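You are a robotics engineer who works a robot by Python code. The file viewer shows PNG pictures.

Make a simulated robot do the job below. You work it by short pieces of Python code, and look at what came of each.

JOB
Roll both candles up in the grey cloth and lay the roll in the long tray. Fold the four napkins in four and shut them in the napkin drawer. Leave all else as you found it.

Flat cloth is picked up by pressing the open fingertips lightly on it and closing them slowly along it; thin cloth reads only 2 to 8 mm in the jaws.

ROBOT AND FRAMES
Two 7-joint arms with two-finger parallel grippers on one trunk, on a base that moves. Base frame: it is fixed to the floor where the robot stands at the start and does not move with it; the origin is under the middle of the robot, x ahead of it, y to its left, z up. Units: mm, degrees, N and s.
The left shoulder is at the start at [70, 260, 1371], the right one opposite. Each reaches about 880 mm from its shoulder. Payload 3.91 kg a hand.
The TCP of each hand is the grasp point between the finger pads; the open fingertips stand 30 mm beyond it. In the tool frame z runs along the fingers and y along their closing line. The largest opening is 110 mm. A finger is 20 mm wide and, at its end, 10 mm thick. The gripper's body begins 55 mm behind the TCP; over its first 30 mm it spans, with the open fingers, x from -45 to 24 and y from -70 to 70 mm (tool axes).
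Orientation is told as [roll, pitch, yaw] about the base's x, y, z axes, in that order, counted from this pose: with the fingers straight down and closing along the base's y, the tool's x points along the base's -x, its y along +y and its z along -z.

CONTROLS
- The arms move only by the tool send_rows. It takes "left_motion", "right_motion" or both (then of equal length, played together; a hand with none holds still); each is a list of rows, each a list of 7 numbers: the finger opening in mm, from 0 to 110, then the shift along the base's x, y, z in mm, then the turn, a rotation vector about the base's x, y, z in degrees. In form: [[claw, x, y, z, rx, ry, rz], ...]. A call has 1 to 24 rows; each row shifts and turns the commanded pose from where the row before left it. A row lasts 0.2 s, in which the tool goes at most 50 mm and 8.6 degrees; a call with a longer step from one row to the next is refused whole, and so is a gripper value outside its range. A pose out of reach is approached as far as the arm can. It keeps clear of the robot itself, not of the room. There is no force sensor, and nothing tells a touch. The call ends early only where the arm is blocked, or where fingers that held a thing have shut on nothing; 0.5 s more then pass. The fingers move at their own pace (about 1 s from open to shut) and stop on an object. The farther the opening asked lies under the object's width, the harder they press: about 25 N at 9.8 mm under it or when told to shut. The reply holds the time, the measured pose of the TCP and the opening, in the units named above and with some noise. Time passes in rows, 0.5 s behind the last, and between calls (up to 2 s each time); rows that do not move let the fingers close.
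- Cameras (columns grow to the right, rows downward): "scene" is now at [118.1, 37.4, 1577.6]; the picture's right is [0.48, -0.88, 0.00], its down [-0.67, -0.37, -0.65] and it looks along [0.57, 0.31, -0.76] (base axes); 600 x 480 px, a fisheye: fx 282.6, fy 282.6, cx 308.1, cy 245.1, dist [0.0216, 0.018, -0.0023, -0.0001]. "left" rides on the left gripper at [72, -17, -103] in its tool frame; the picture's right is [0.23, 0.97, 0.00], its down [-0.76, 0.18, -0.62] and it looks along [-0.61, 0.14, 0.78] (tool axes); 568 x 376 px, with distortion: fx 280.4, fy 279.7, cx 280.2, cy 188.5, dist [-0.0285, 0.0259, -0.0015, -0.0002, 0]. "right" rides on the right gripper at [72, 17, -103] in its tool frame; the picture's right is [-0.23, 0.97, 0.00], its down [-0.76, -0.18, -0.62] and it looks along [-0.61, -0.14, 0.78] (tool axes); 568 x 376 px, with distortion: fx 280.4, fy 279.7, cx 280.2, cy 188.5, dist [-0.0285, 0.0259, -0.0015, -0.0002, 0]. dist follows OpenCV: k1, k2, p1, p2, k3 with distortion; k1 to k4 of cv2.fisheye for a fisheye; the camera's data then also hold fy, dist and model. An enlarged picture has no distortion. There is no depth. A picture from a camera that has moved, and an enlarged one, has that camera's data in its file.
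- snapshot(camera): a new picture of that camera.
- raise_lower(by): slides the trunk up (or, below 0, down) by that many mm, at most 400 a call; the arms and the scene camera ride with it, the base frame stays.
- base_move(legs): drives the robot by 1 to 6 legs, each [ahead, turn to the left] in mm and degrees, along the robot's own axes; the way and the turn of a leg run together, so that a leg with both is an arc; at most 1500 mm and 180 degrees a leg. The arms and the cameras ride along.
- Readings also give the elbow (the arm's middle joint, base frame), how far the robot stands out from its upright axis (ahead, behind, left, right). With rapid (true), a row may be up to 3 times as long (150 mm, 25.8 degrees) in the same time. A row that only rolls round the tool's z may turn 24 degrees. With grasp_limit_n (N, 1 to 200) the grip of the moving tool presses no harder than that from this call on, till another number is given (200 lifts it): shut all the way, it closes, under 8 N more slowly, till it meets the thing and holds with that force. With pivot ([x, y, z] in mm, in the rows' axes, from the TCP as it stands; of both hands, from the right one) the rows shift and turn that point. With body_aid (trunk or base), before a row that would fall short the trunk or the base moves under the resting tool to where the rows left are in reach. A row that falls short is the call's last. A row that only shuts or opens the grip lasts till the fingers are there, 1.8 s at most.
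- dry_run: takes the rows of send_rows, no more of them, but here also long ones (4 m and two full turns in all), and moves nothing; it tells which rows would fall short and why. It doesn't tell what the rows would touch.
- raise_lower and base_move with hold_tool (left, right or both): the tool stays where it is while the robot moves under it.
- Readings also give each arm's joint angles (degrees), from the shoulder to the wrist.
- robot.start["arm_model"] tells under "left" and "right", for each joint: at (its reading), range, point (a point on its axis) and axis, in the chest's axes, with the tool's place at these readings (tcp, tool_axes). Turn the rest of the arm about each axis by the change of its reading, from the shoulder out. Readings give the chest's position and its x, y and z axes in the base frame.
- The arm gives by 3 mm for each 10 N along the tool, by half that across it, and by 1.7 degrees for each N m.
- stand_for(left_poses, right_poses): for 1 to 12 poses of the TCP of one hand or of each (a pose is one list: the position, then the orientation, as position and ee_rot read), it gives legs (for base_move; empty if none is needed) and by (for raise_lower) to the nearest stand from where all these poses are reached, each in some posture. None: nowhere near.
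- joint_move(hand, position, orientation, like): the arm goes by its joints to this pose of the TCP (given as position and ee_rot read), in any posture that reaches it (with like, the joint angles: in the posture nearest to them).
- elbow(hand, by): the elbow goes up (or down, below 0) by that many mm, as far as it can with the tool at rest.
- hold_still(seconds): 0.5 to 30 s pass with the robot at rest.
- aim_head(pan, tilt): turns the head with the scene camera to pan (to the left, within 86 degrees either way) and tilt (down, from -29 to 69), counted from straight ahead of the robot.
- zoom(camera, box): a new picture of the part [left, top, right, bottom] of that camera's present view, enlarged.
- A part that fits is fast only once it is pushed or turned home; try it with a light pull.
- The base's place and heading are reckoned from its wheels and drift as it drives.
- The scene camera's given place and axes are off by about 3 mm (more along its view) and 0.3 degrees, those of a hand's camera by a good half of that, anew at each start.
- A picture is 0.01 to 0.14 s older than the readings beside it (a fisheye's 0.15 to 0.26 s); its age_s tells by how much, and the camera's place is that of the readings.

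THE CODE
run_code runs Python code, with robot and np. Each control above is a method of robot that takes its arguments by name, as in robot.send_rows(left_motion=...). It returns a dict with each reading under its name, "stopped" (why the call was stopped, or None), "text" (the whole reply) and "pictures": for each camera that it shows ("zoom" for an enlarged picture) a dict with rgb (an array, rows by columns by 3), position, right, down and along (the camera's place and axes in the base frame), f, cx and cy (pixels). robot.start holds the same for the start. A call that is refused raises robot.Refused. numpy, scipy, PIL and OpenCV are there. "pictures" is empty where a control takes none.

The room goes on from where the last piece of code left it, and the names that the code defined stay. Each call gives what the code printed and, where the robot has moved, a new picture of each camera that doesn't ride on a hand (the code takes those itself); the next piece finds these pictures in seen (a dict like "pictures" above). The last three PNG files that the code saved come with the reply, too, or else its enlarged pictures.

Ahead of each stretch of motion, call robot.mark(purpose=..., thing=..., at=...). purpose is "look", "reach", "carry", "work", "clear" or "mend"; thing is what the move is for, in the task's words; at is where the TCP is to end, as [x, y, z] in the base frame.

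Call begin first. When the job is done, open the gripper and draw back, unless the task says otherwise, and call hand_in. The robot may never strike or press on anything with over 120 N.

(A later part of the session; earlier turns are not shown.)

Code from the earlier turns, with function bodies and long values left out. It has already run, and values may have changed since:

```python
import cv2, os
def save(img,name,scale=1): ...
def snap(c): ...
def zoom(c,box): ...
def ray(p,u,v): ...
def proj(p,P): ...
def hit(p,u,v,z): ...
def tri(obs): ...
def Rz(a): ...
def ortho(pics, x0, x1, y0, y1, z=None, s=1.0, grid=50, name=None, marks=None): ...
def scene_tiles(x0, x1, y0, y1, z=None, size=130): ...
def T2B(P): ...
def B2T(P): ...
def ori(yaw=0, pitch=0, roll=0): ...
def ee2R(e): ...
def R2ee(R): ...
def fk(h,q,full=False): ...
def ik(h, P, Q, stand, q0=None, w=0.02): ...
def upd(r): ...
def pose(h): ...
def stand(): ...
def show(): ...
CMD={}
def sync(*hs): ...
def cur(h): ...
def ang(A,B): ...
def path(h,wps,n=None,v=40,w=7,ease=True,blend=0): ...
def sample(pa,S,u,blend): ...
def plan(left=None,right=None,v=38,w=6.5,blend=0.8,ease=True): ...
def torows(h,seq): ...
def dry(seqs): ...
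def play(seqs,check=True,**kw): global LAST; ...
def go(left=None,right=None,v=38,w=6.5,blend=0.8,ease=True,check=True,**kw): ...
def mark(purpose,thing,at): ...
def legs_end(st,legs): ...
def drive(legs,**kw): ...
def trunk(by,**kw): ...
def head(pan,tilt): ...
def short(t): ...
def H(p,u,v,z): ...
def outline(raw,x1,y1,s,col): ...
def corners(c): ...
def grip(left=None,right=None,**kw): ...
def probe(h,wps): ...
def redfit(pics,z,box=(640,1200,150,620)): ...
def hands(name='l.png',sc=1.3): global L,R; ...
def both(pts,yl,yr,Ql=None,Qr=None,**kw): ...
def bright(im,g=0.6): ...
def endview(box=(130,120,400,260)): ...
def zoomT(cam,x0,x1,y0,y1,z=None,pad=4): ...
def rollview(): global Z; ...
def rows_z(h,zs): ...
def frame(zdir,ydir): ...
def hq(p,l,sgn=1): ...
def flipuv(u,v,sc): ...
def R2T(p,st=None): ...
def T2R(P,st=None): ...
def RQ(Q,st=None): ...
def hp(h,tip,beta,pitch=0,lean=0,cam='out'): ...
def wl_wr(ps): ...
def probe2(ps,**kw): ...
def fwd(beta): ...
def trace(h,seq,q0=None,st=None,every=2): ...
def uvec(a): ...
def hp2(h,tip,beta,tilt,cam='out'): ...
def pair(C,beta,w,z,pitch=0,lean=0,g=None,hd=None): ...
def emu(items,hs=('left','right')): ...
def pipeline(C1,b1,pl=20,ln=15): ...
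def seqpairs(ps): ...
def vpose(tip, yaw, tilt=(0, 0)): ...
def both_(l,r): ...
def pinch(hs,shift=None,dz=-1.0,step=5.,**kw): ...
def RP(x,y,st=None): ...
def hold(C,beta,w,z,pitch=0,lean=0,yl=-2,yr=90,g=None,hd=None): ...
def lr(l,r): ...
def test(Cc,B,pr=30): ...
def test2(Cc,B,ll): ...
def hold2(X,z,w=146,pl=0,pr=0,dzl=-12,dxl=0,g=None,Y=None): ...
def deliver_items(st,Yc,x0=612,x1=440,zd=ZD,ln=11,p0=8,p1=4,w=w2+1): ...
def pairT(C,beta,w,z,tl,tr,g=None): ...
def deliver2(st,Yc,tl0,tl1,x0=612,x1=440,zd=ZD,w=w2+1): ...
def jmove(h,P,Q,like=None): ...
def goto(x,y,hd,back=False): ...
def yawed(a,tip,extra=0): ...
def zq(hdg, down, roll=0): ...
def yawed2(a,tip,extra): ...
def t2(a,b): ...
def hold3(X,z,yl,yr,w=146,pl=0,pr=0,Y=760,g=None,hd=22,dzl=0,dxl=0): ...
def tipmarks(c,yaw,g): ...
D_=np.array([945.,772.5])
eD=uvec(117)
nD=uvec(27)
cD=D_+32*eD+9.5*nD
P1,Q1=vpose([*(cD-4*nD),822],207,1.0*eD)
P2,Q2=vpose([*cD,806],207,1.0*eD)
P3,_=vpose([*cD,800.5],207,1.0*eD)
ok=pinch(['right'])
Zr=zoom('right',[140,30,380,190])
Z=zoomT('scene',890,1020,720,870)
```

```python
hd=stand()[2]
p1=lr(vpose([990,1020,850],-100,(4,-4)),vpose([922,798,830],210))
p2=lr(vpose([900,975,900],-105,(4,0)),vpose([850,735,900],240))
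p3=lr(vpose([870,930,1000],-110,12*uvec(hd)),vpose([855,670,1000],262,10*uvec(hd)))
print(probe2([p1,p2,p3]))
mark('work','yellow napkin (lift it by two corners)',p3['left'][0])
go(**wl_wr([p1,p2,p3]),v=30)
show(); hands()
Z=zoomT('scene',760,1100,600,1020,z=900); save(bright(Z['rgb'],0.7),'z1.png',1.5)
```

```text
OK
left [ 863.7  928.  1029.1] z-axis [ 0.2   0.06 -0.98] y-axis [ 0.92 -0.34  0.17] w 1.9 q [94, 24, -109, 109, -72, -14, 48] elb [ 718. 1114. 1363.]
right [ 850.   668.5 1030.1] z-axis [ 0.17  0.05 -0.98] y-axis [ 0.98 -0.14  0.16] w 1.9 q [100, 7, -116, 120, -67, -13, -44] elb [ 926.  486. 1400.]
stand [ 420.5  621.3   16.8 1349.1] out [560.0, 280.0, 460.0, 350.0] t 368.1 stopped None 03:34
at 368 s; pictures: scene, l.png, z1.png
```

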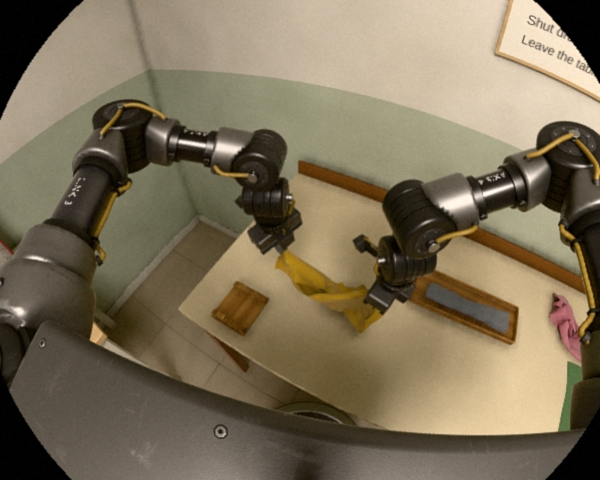

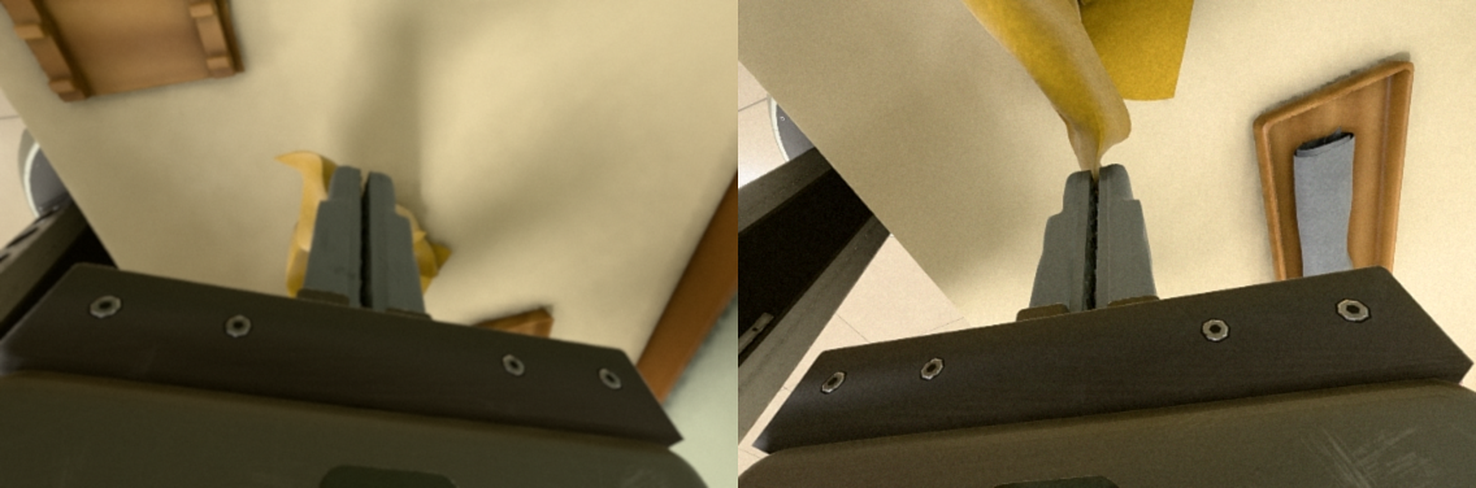

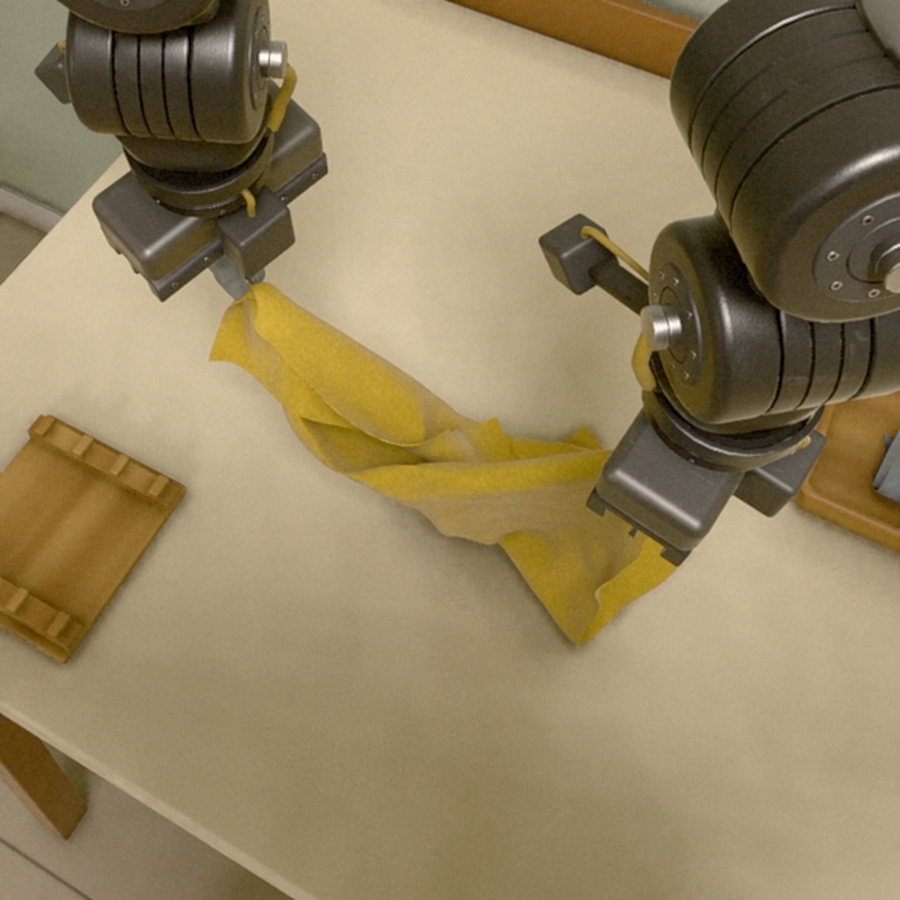

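```python
S=snap('scene')
Z=zoom('scene',[270,240,390,345]); save(bright(Z['rgb'],0.75),'z1.png',1.7)
Zr=zoom('right',[120,0,400,160]); save(bright(Zr['rgb'],.7),'z2.png',1.6)
Zl=zoom('left',[190,90,370,250]); save(bright(Zl['rgb'],.7),'z3.png',1.3)
```

```text
at 368 s; pictures: z1.png, z2.png, z3.png
```

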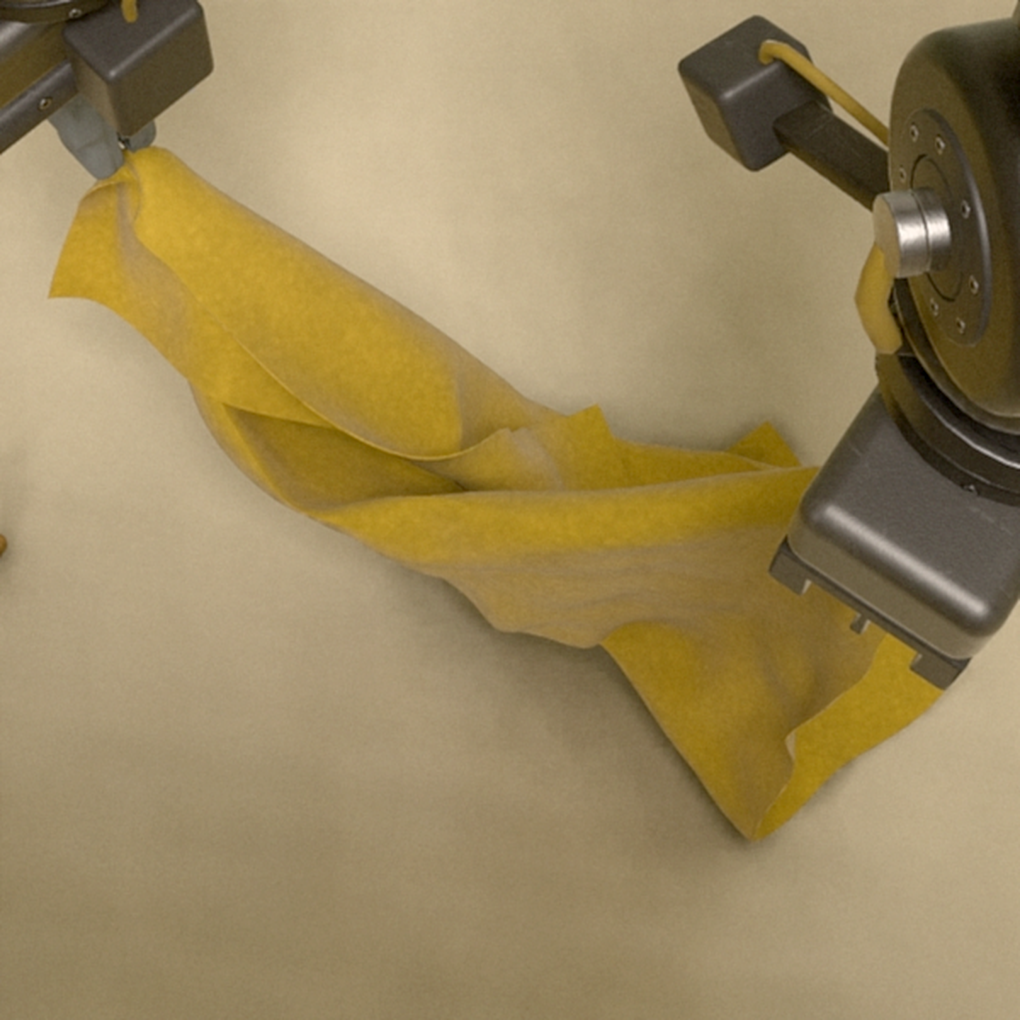

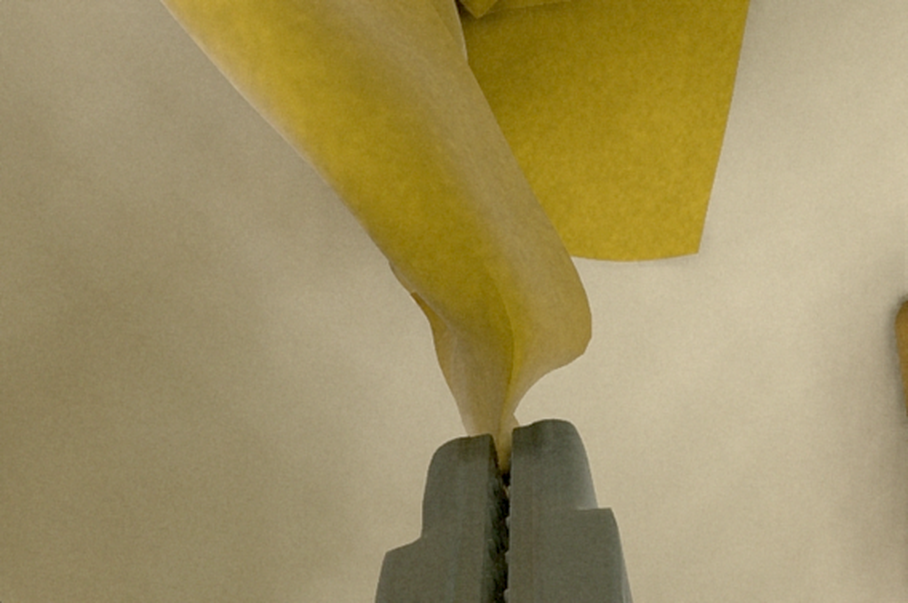

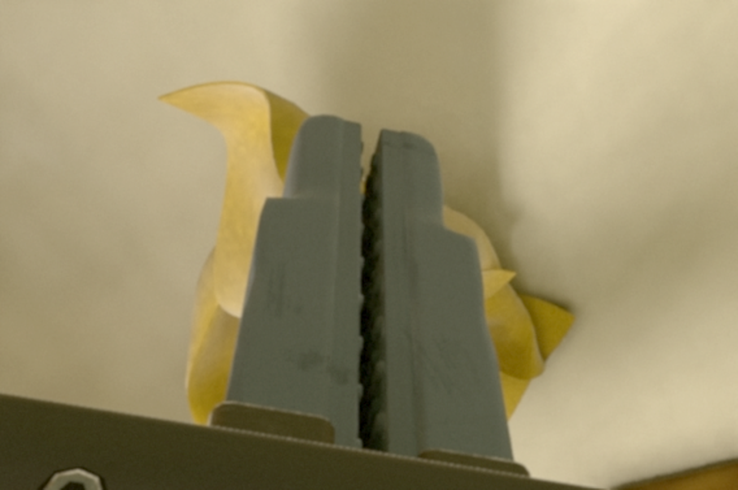

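```python
hd=stand()[2]
mark('work','yellow napkin (let it hang open)',[930,900,1185])
trunk(78); CMD['left'][2]=0.; CMD['right'][2]=0.
p4=lr(vpose([945,903,1160],-95,35*uvec(hd)),vpose([945,617,1160],270,30*uvec(hd)))
print(probe2([p4]))
go(**wl_wr([p4]),v=34)
show(); hands()
Z=zoomT('scene',800,1100,560,980,z=1000); save(bright(Z['rgb'],0.7),'z1.png',1.6)
```

```text
OK
left [ 929.3  898.7 1185.4] z-axis [ 0.55  0.17 -0.82] y-axis [ 0.84 -0.14  0.53] w 1.8 q [104, 15, -114, 113, -70, -29, 75] elb [ 741. 1061. 1510.]
right [ 930.   612.9 1186.5] z-axis [ 0.48  0.14 -0.87] y-axis [ 0.88 -0.04  0.48] w 1.9 q [110, 16, -119, 131, -71, -28, -51] elb [ 924.  416. 1543.]
stand [ 420.5  621.4   16.8 1428.6] out [600.0, 280.0, 400.0, 420.0] t 371.7 stopped None 03:35
at 373 s; pictures: scene, l.png, z1.png
```

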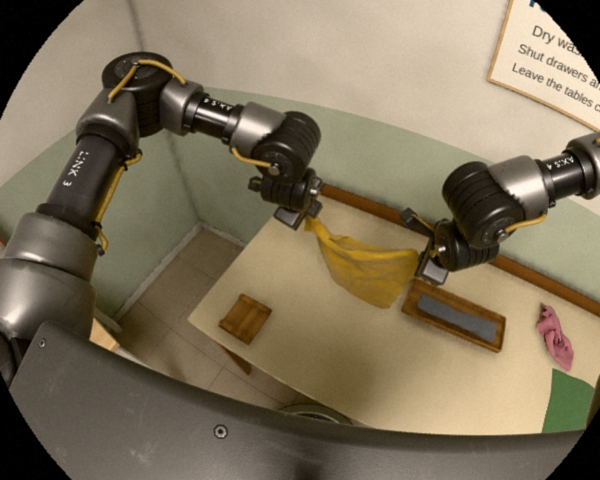

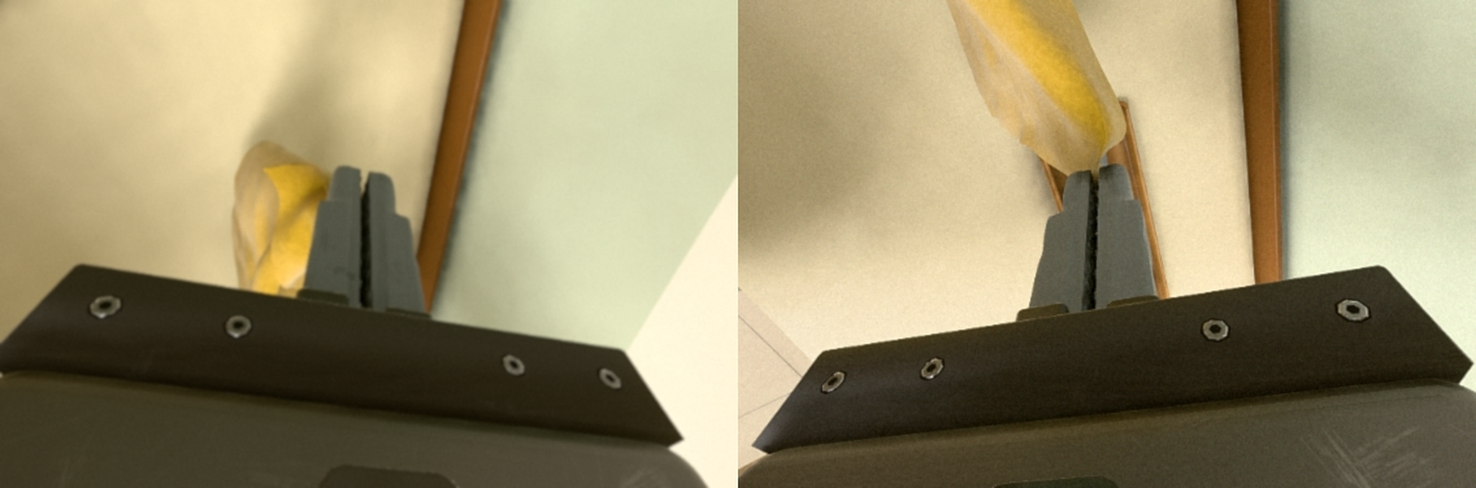

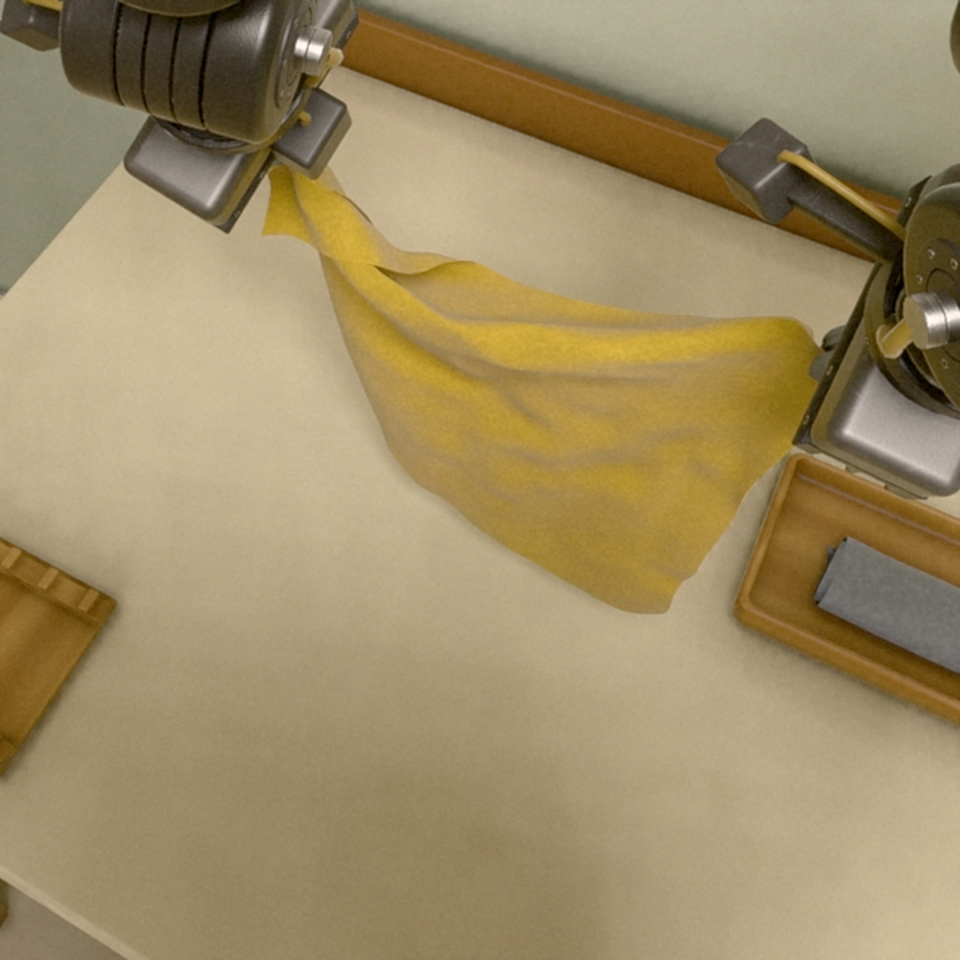

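```python
Z=zoom('scene',[295,205,375,285]); save(bright(Z['rgb'],0.8),'z1.png',1.7)
Zl=zoom('left',[165,95,325,245]); save(bright(Zl['rgb'],.8),'z3.png',1.6)
Zr=zoom('right',[140,0,340,160]); save(bright(Zr['rgb'],.8),'z2.png',1.4)
```

```text
at 374 s; pictures: z1.png, z3.png, z2.png
```

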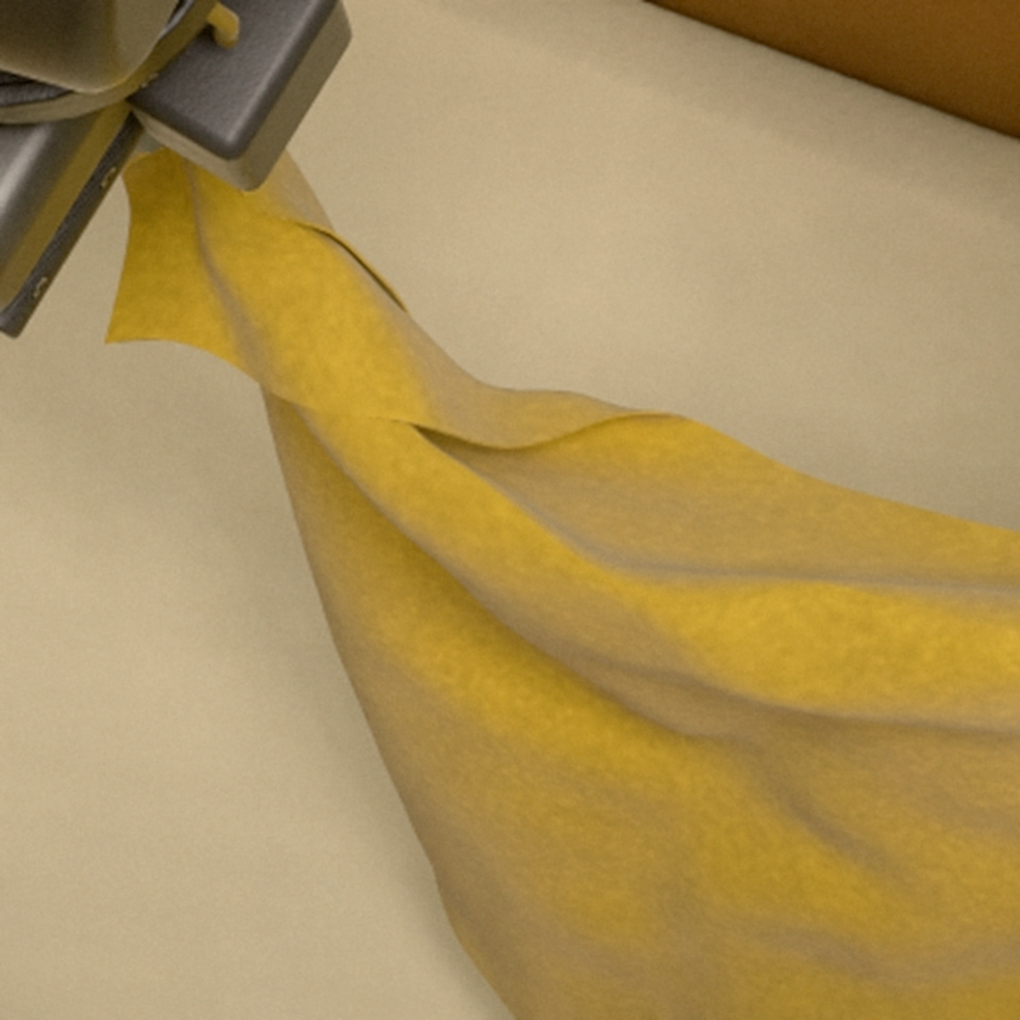

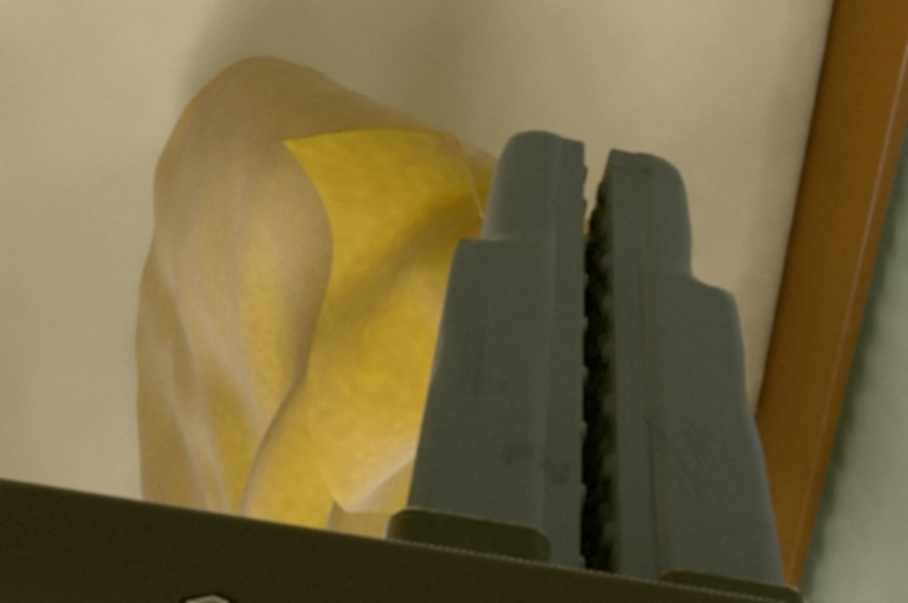

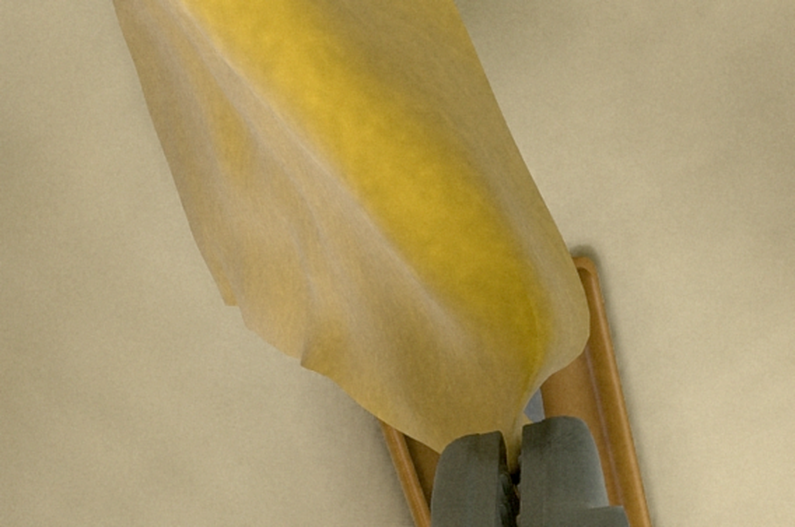

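```python
def vplane(p,A,B,z0,z1,ext=80,s=2.0,name='v.png',grid=50):
    A=np.array(A[:2],float);B=np.array(B[:2],float); Ln=np.linalg.norm(B-A); u=(B-A)/Ln
    ss=np.arange(-ext,Ln+ext,1/s); zz=np.arange(z1,z0,-1/s); SS,ZZ=np.meshgrid(ss,zz)
    P=np.stack([A[0]+SS*u[0],A[1]+SS*u[1],ZZ],-1); uv=proj(p,T2B(P)).astype(np.float32)
    im=cv2.remap(np.ascontiguousarray(p['rgb']).astype(np.uint8),uv[...,0],uv[...,1],cv2.INTER_CUBIC); ov=im.copy()
    for z in range(int(np.ceil(z0/grid)*grid),int(z1),grid):
        r=int((z1-z)*s); cv2.line(ov,(0,r),(im.shape[1],r),(0,0,0),1); cv2.putText(im,str(z),(2,r-2),0,.4,(255,0,0),1)
    for x in range(-int(ext//grid)*grid,int(Ln+ext),grid):
        c=int((x+ext)*s); cv2.line(ov,(c,0),(c,im.shape[0]),(0,0,0),1); cv2.putText(im,str(x),(c+2,im.shape[0]-4),0,.4,(255,0,0),1)
    save(cv2.addWeighted(im,.8,ov,.2,0),name); return im
Z=zoom('scene',[285,185,445,345])
_=vplane(Z,[945,903],[945,617],760,1200)
```

```text
at 374 s; pictures: v.png
```

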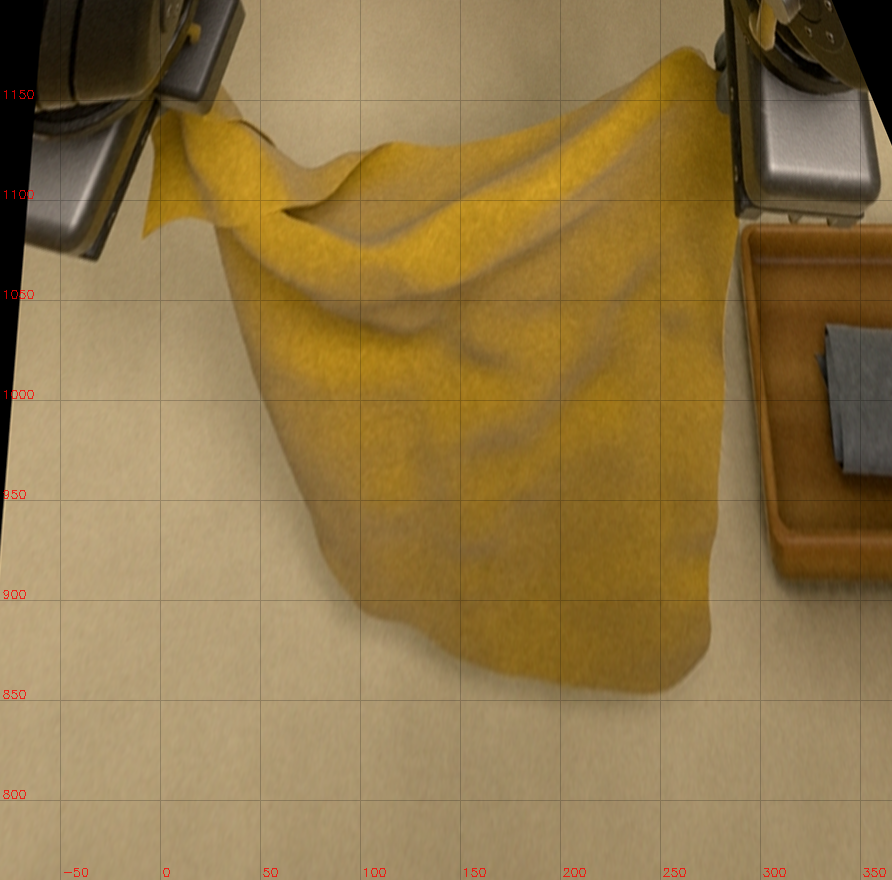

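```python
p5=lr(vpose([945,925,1172],-92,35*uvec(hd)),vpose([945,604,1172],270,30*uvec(hd)))
print(probe2([p5]))
mark('work','yellow napkin (draw it flat)',p5['left'][0])
go(**wl_wr([p5]),v=14)
show(); hands()
Z=zoom('scene',[280,180,450,350])
_=vplane(Z,[945,925],[945,604],760,1200)
```

```text
OK
left [ 928.6  920.2 1196.9] z-axis [ 0.55  0.17 -0.82] y-axis [ 0.83 -0.09  0.54] w 1.8 q [106, 18, -114, 114, -70, -29, 75] elb [ 728. 1082. 1515.]
right [ 930.1  600.2 1198.2] z-axis [ 0.48  0.14 -0.87] y-axis [ 0.88 -0.03  0.48] w 1.9 q [112, 18, -119, 133, -71, -27, -51] elb [ 921.  402. 1553.]
stand [ 420.3  621.    16.8 1428.7] out [600.0, 280.0, 420.0, 430.0] t 375.8 stopped None 03:36
at 376 s; pictures: scene, l.png, v.png
```

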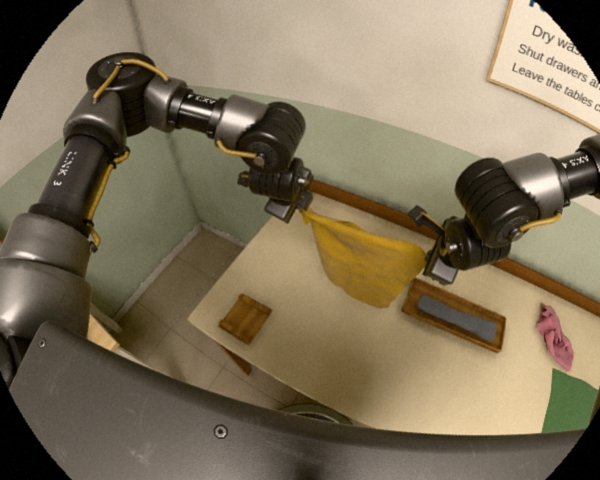

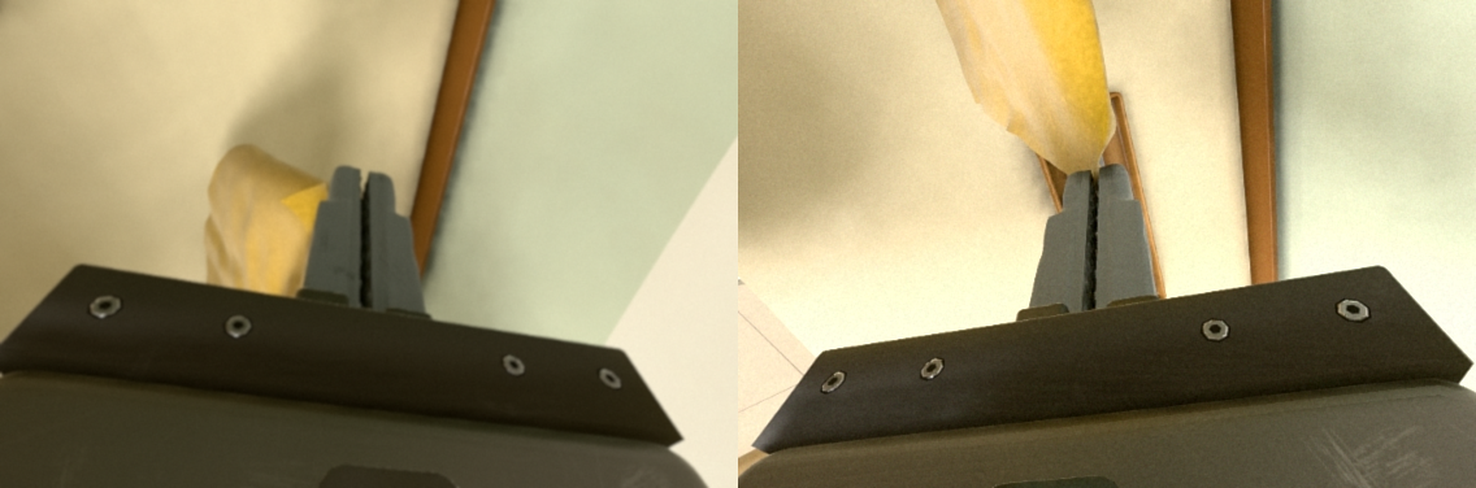

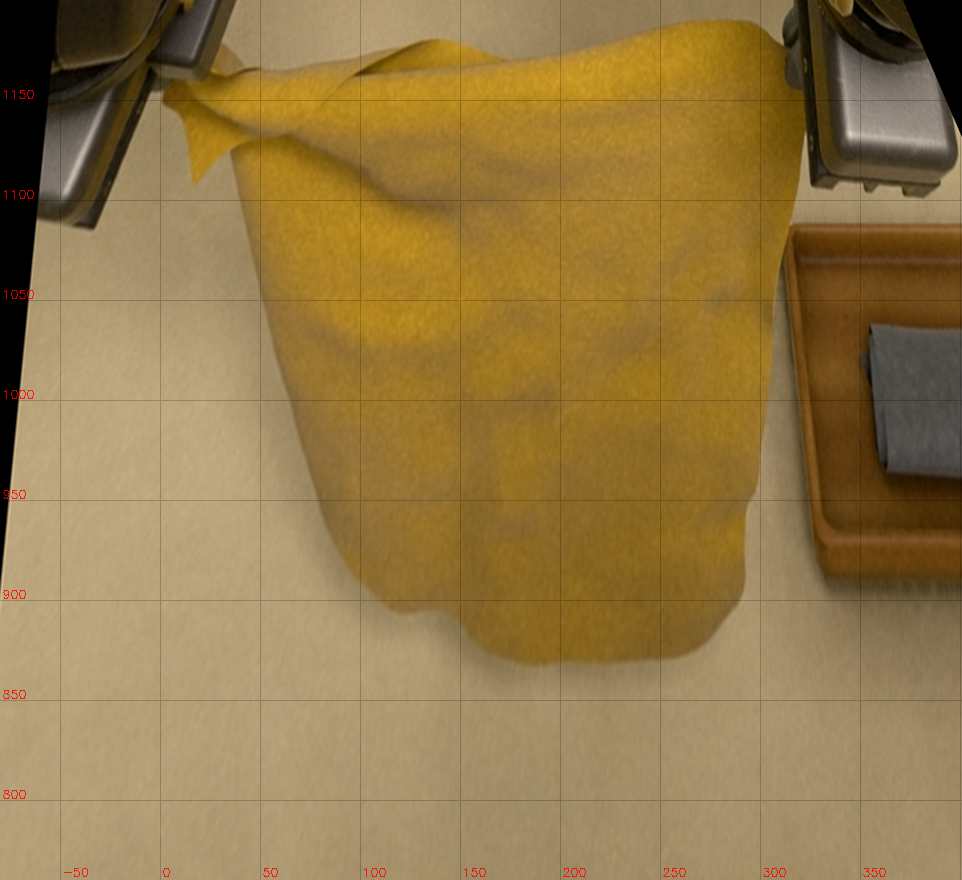

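```python
p6=lr(vpose([940,920,1172],-35,32*uvec(hd)+np.array([0,8.])),vpose([940,605,1172],250,30*uvec(hd)))
print(probe2([p6]))
mark('work','yellow napkin (draw it flat)',p6['left'][0])
go(**wl_wr([p6]),v=30,w=8.3)
show(); hands()
Z=zoom('scene',[270,180,450,360])
_=vplane(Z,[940,920],[940,605],760,1200)
```

```text
OK
left [ 924.8  912.6 1197.2] z-axis [ 0.5   0.28 -0.82] y-axis [0.43 0.74 0.52] w 1.9 q [110, 9, -121, 112, -72, -23, 140] elb [ 746. 1026. 1545.]
right [ 925.   601.2 1198.4] z-axis [ 0.48  0.14 -0.87] y-axis [ 0.84 -0.37  0.4 ] w 1.9 q [112, 18, -119, 134, -72, -26, -30] elb [ 920.  407. 1554.]
stand [ 420.6  621.2   16.8 1427.9] out [600.0, 280.0, 370.0, 430.0] t 378.3 stopped None 03:38
at 379 s; pictures: scene, l.png, v.png
```

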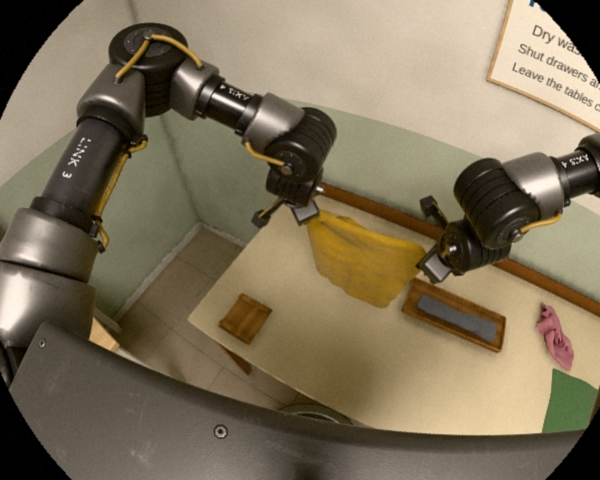

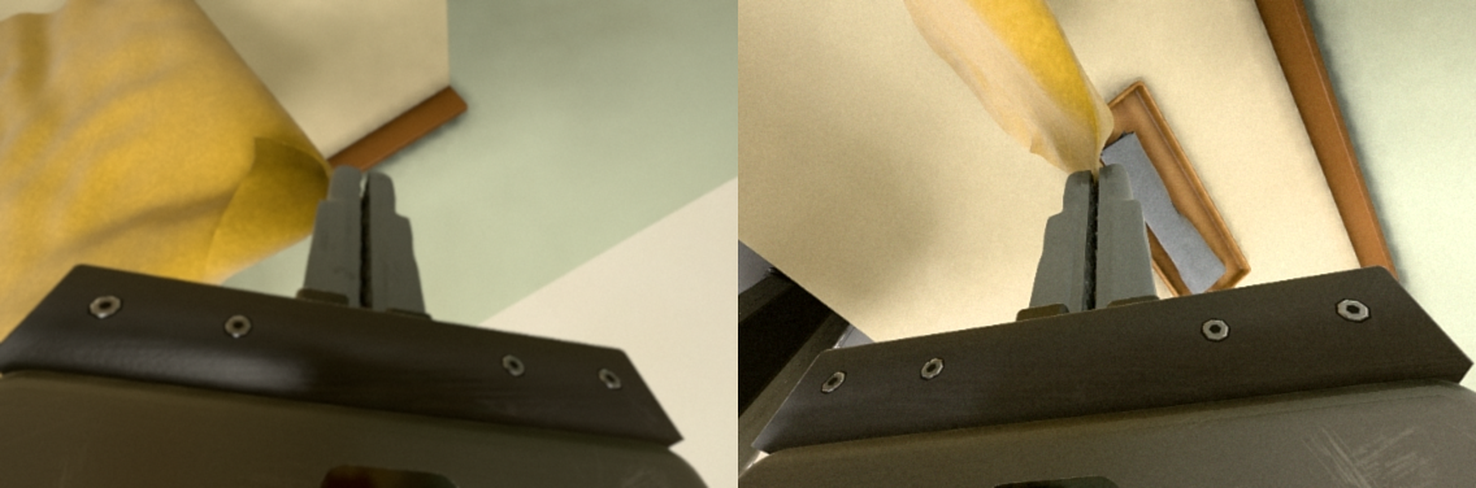

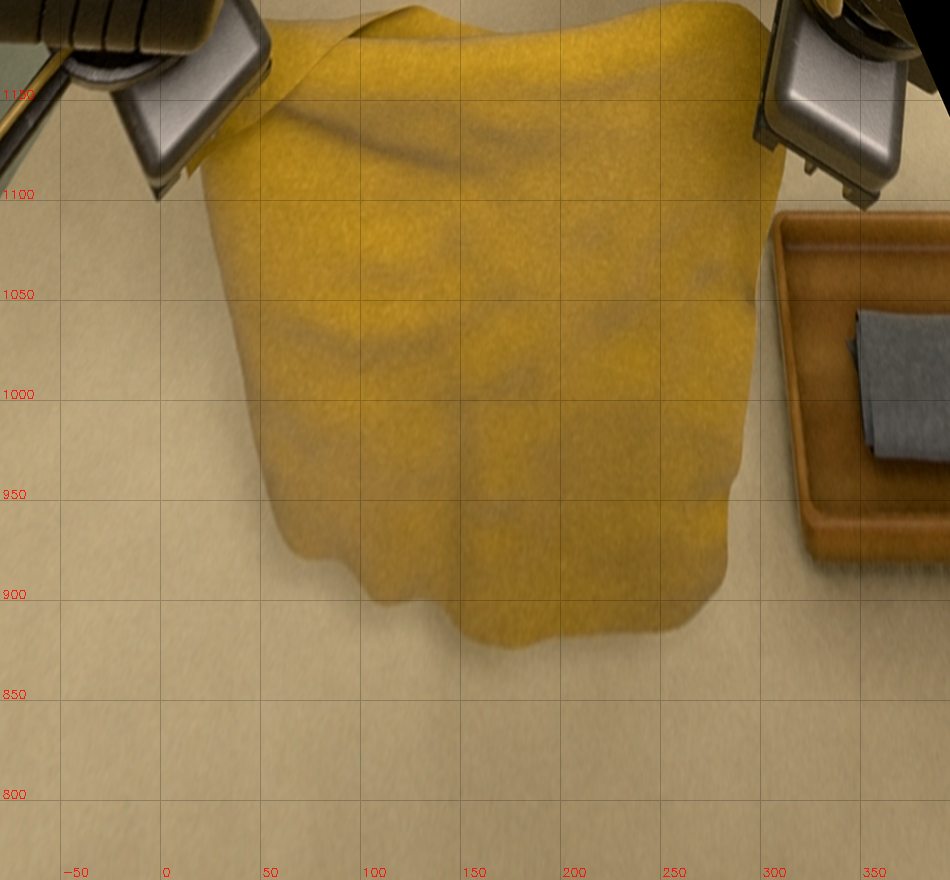

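```python
def hy(X,z,pl,pr,yl=-40,yr=255,Yl=920,Yr=605,g=None,dxl=0,ll=0):
    return {'left':vpose([X+dxl,Yl,z],yl,pl*uvec(hd)+np.array([0,ll]))+(g,),'right':vpose([X,Yr,z],yr,pr*uvec(hd))+(g,)}
ps=[hy(935,1128,28,26,ll=6),hy(830,1040,18,16,ll=4),hy(722,955,8,6,ll=0)]
print(probe2(ps))
mark('work','yellow napkin (first fold)',ps[-1]['left'][0])
go(**wl_wr(ps),v=24)
show(); hands()
Z=zoomT('scene',700,1050,560,980,z=830); save(bright(Z['rgb'],0.7),'z1.png',1.6)
```

```text
OK
left [717.6 919.5 985.4] z-axis [ 0.13  0.04 -0.99] y-axis [0.64 0.76 0.11] w 1.8 q [82, 25, -126, 124, -60, -35, 127] elb [ 707. 1120. 1363.]
right [718.9 604.  985.7] z-axis [ 0.1   0.03 -1.  ] y-axis [ 0.96 -0.26  0.09] w 1.9 q [80, -2, -129, 129, -69, -36, -19] elb [ 904.  533. 1342.]
stand [ 420.4  620.6   16.8 1428.3] out [510.0, 280.0, 470.0, 330.0] t 383.7 stopped None 03:39
at 384 s; pictures: scene, l.png, z1.png
```

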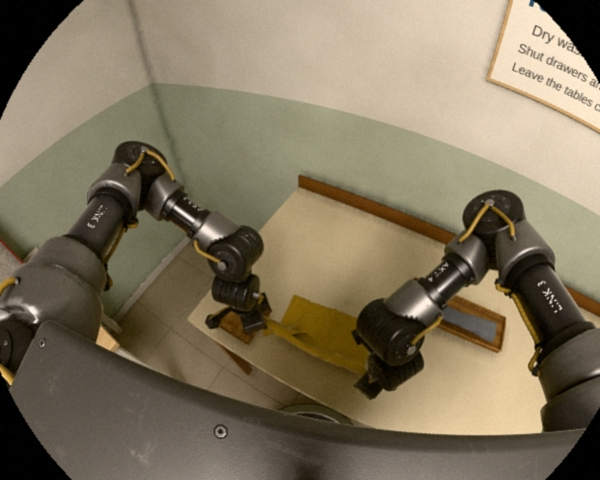

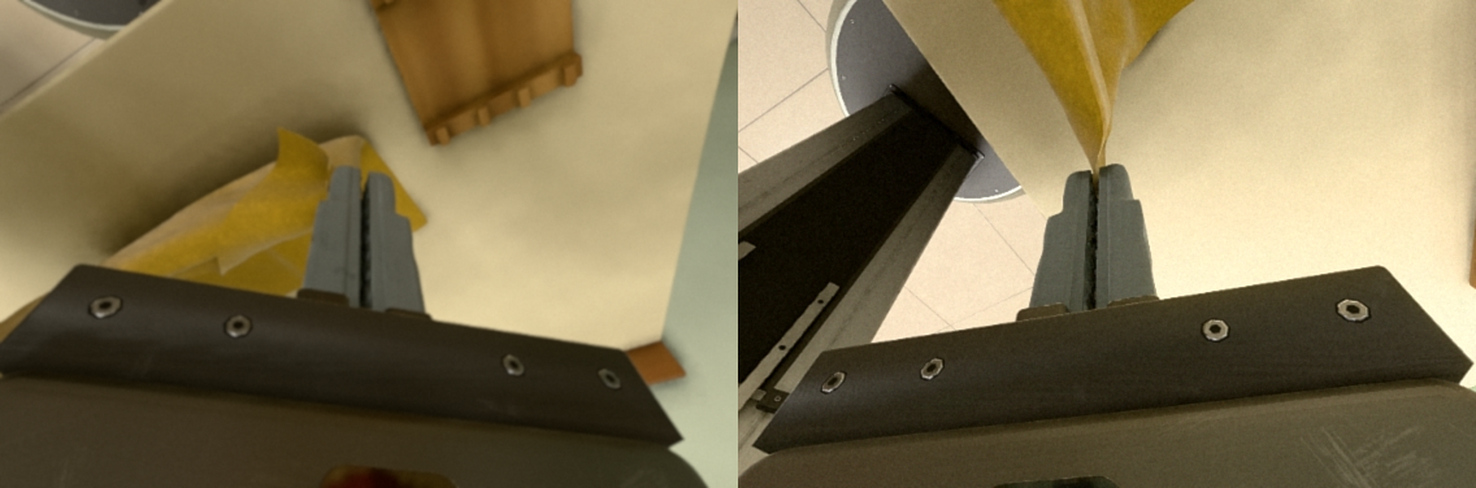

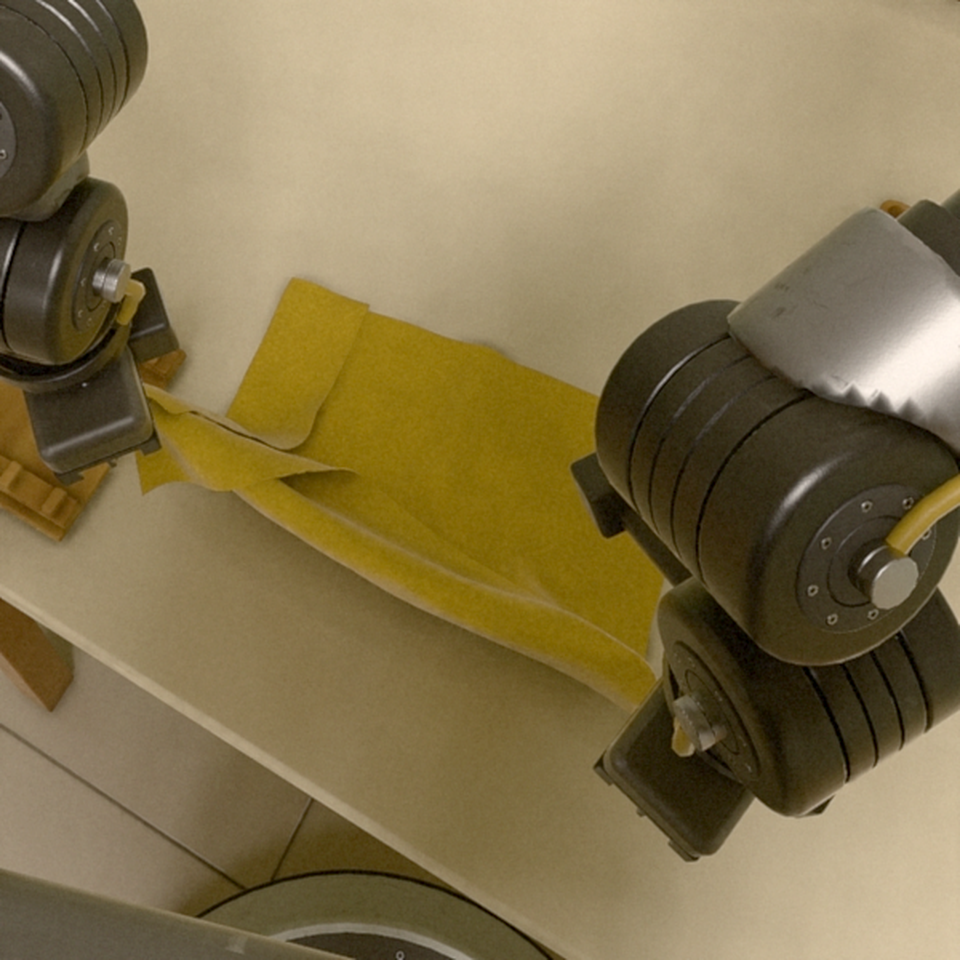

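```python
tl=scene_tiles(680,1020,560,980)
raw=ortho(tl,680,1020,560,980,s=2.3,name='o.png',grid=25)
Z=zoom('scene',[255,285,345,375]); save(bright(Z['rgb'],0.7),'z1.png',1.6)
```

```text
at 384 s; pictures: o.png, z1.png
```

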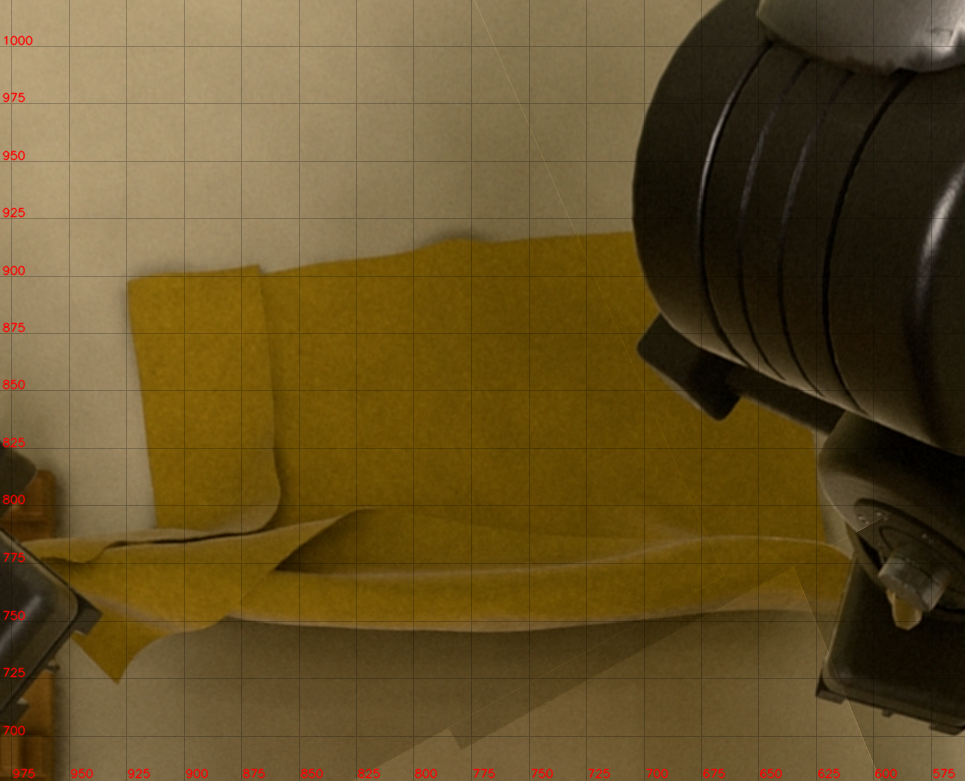

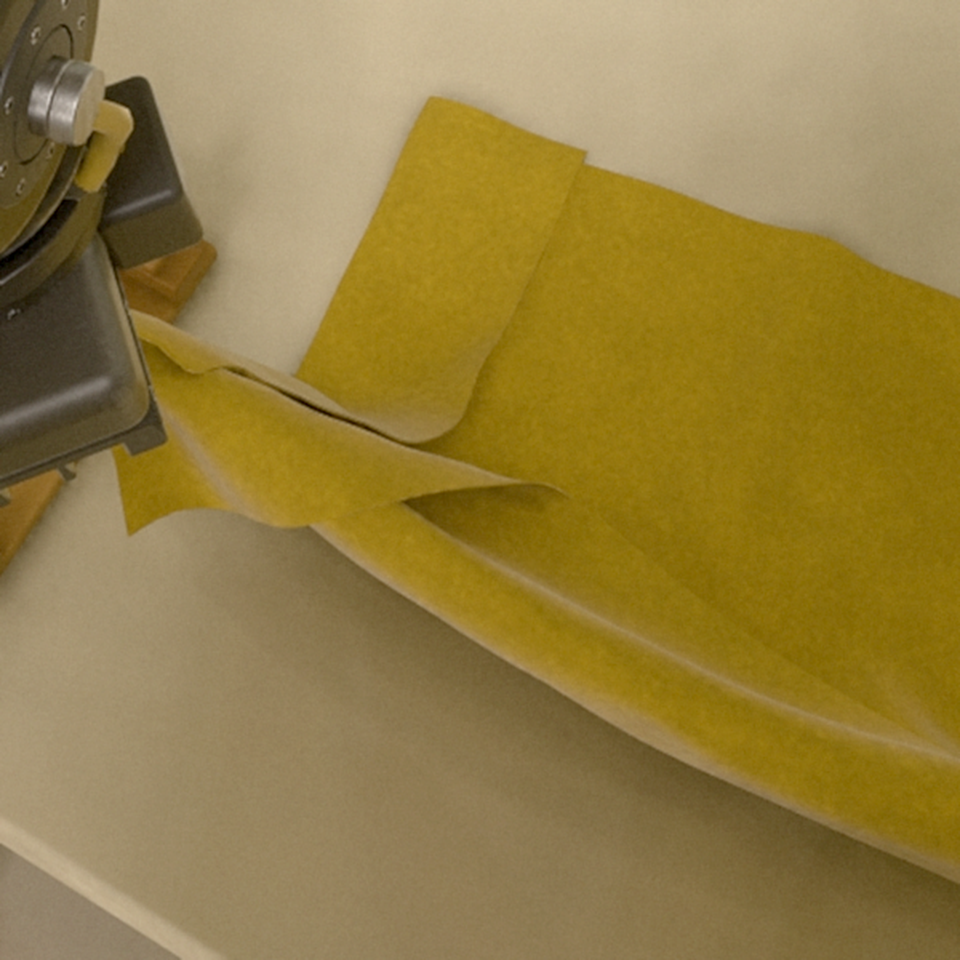

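```python
def hr(xl,zl,xr,zr,pl,pr,yl=-25,yr=272,Yl=150,Yr=-163,g=None,ll=0):
    v=uvec(hd+90)
    return {'left':vpose([*RP(xl,Yl),zl],yl,pl*uvec(hd)+ll*v)+(g,),'right':vpose([*RP(xr,Yr),zr],yr,pr*uvec(hd))+(g,)}
ps=[hr(470,1075,440,1095,20,20,-32,262,175,-135),hr(640,1128,635,1160,32,32),hr(680,1112,680,1146,35,35),hr(520,965,505,985,15,15),hr(372,862,335,822,0,0)]
print(probe2(ps))
for p in ps: print(p['left'][0].round(),p['right'][0].round(),np.linalg.norm(p['left'][0]+30*p['left'][1][:,2]-p['right'][0]-30*p['right'][1][:,2]).round())
```

```text
OK
[ 810.  921. 1103.] [ 871.  616. 1123.] 312.0
[ 974.  945. 1153.] [1060.  644. 1185.] 315.0
[1011.  956. 1137.] [1102.  656. 1171.] 315.0
[867. 912. 994.] [ 944.  608. 1014.] 314.0
[733. 872. 892.] [788. 562. 852.] 318.0
at 384 s; pictures: scene
```

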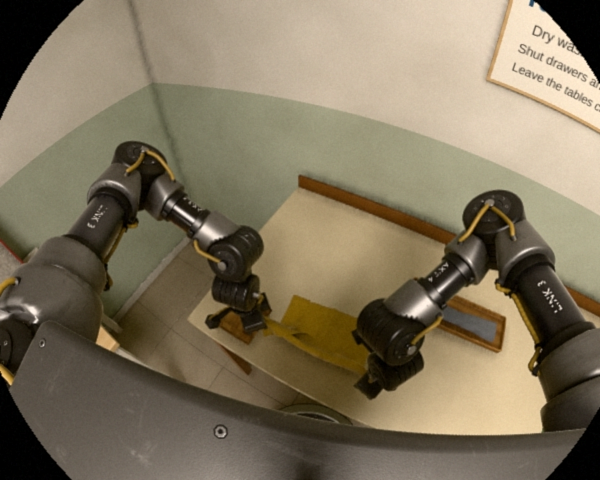

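```python
ps=[hr(470,1090,430,1105,20,20,-32,262,178,-132),hr(580,1148,570,1180,30,30,-27,268,160,-151),hr(675,1140,675,1174,35,35)]
print(probe2(ps))
mark('mend','yellow napkin (lay it out flat to undo the twisted corner)',ps[-1]['left'][0])
go(**wl_wr(ps),v=30)
show(); hands()
Z=zoom('scene',[270,150,450,330])
_=vplane(Z,RP(675,150),RP(675,-163),760,1220)
```

```text
OK
left [1007.1  955.  1165.1] z-axis [ 0.55  0.16 -0.82] y-axis [0.31 0.87 0.38] w 1.9 q [101, 18, -116, 93, -57, -24, 121] elb [ 734. 1084. 1484.]
right [1096.2  654.7 1198.7] z-axis [ 0.55  0.17 -0.82] y-axis [ 0.83 -0.01  0.56] w 1.9 q [106, 20, -119, 96, -56, -21, -90] elb [ 931.  399. 1518.]
stand [ 420.4  620.8   16.8 1429.1] out [690.0, 280.0, 430.0, 440.0] t 387.9 stopped None 03:44
at 389 s; pictures: scene, l.png, v.png
```

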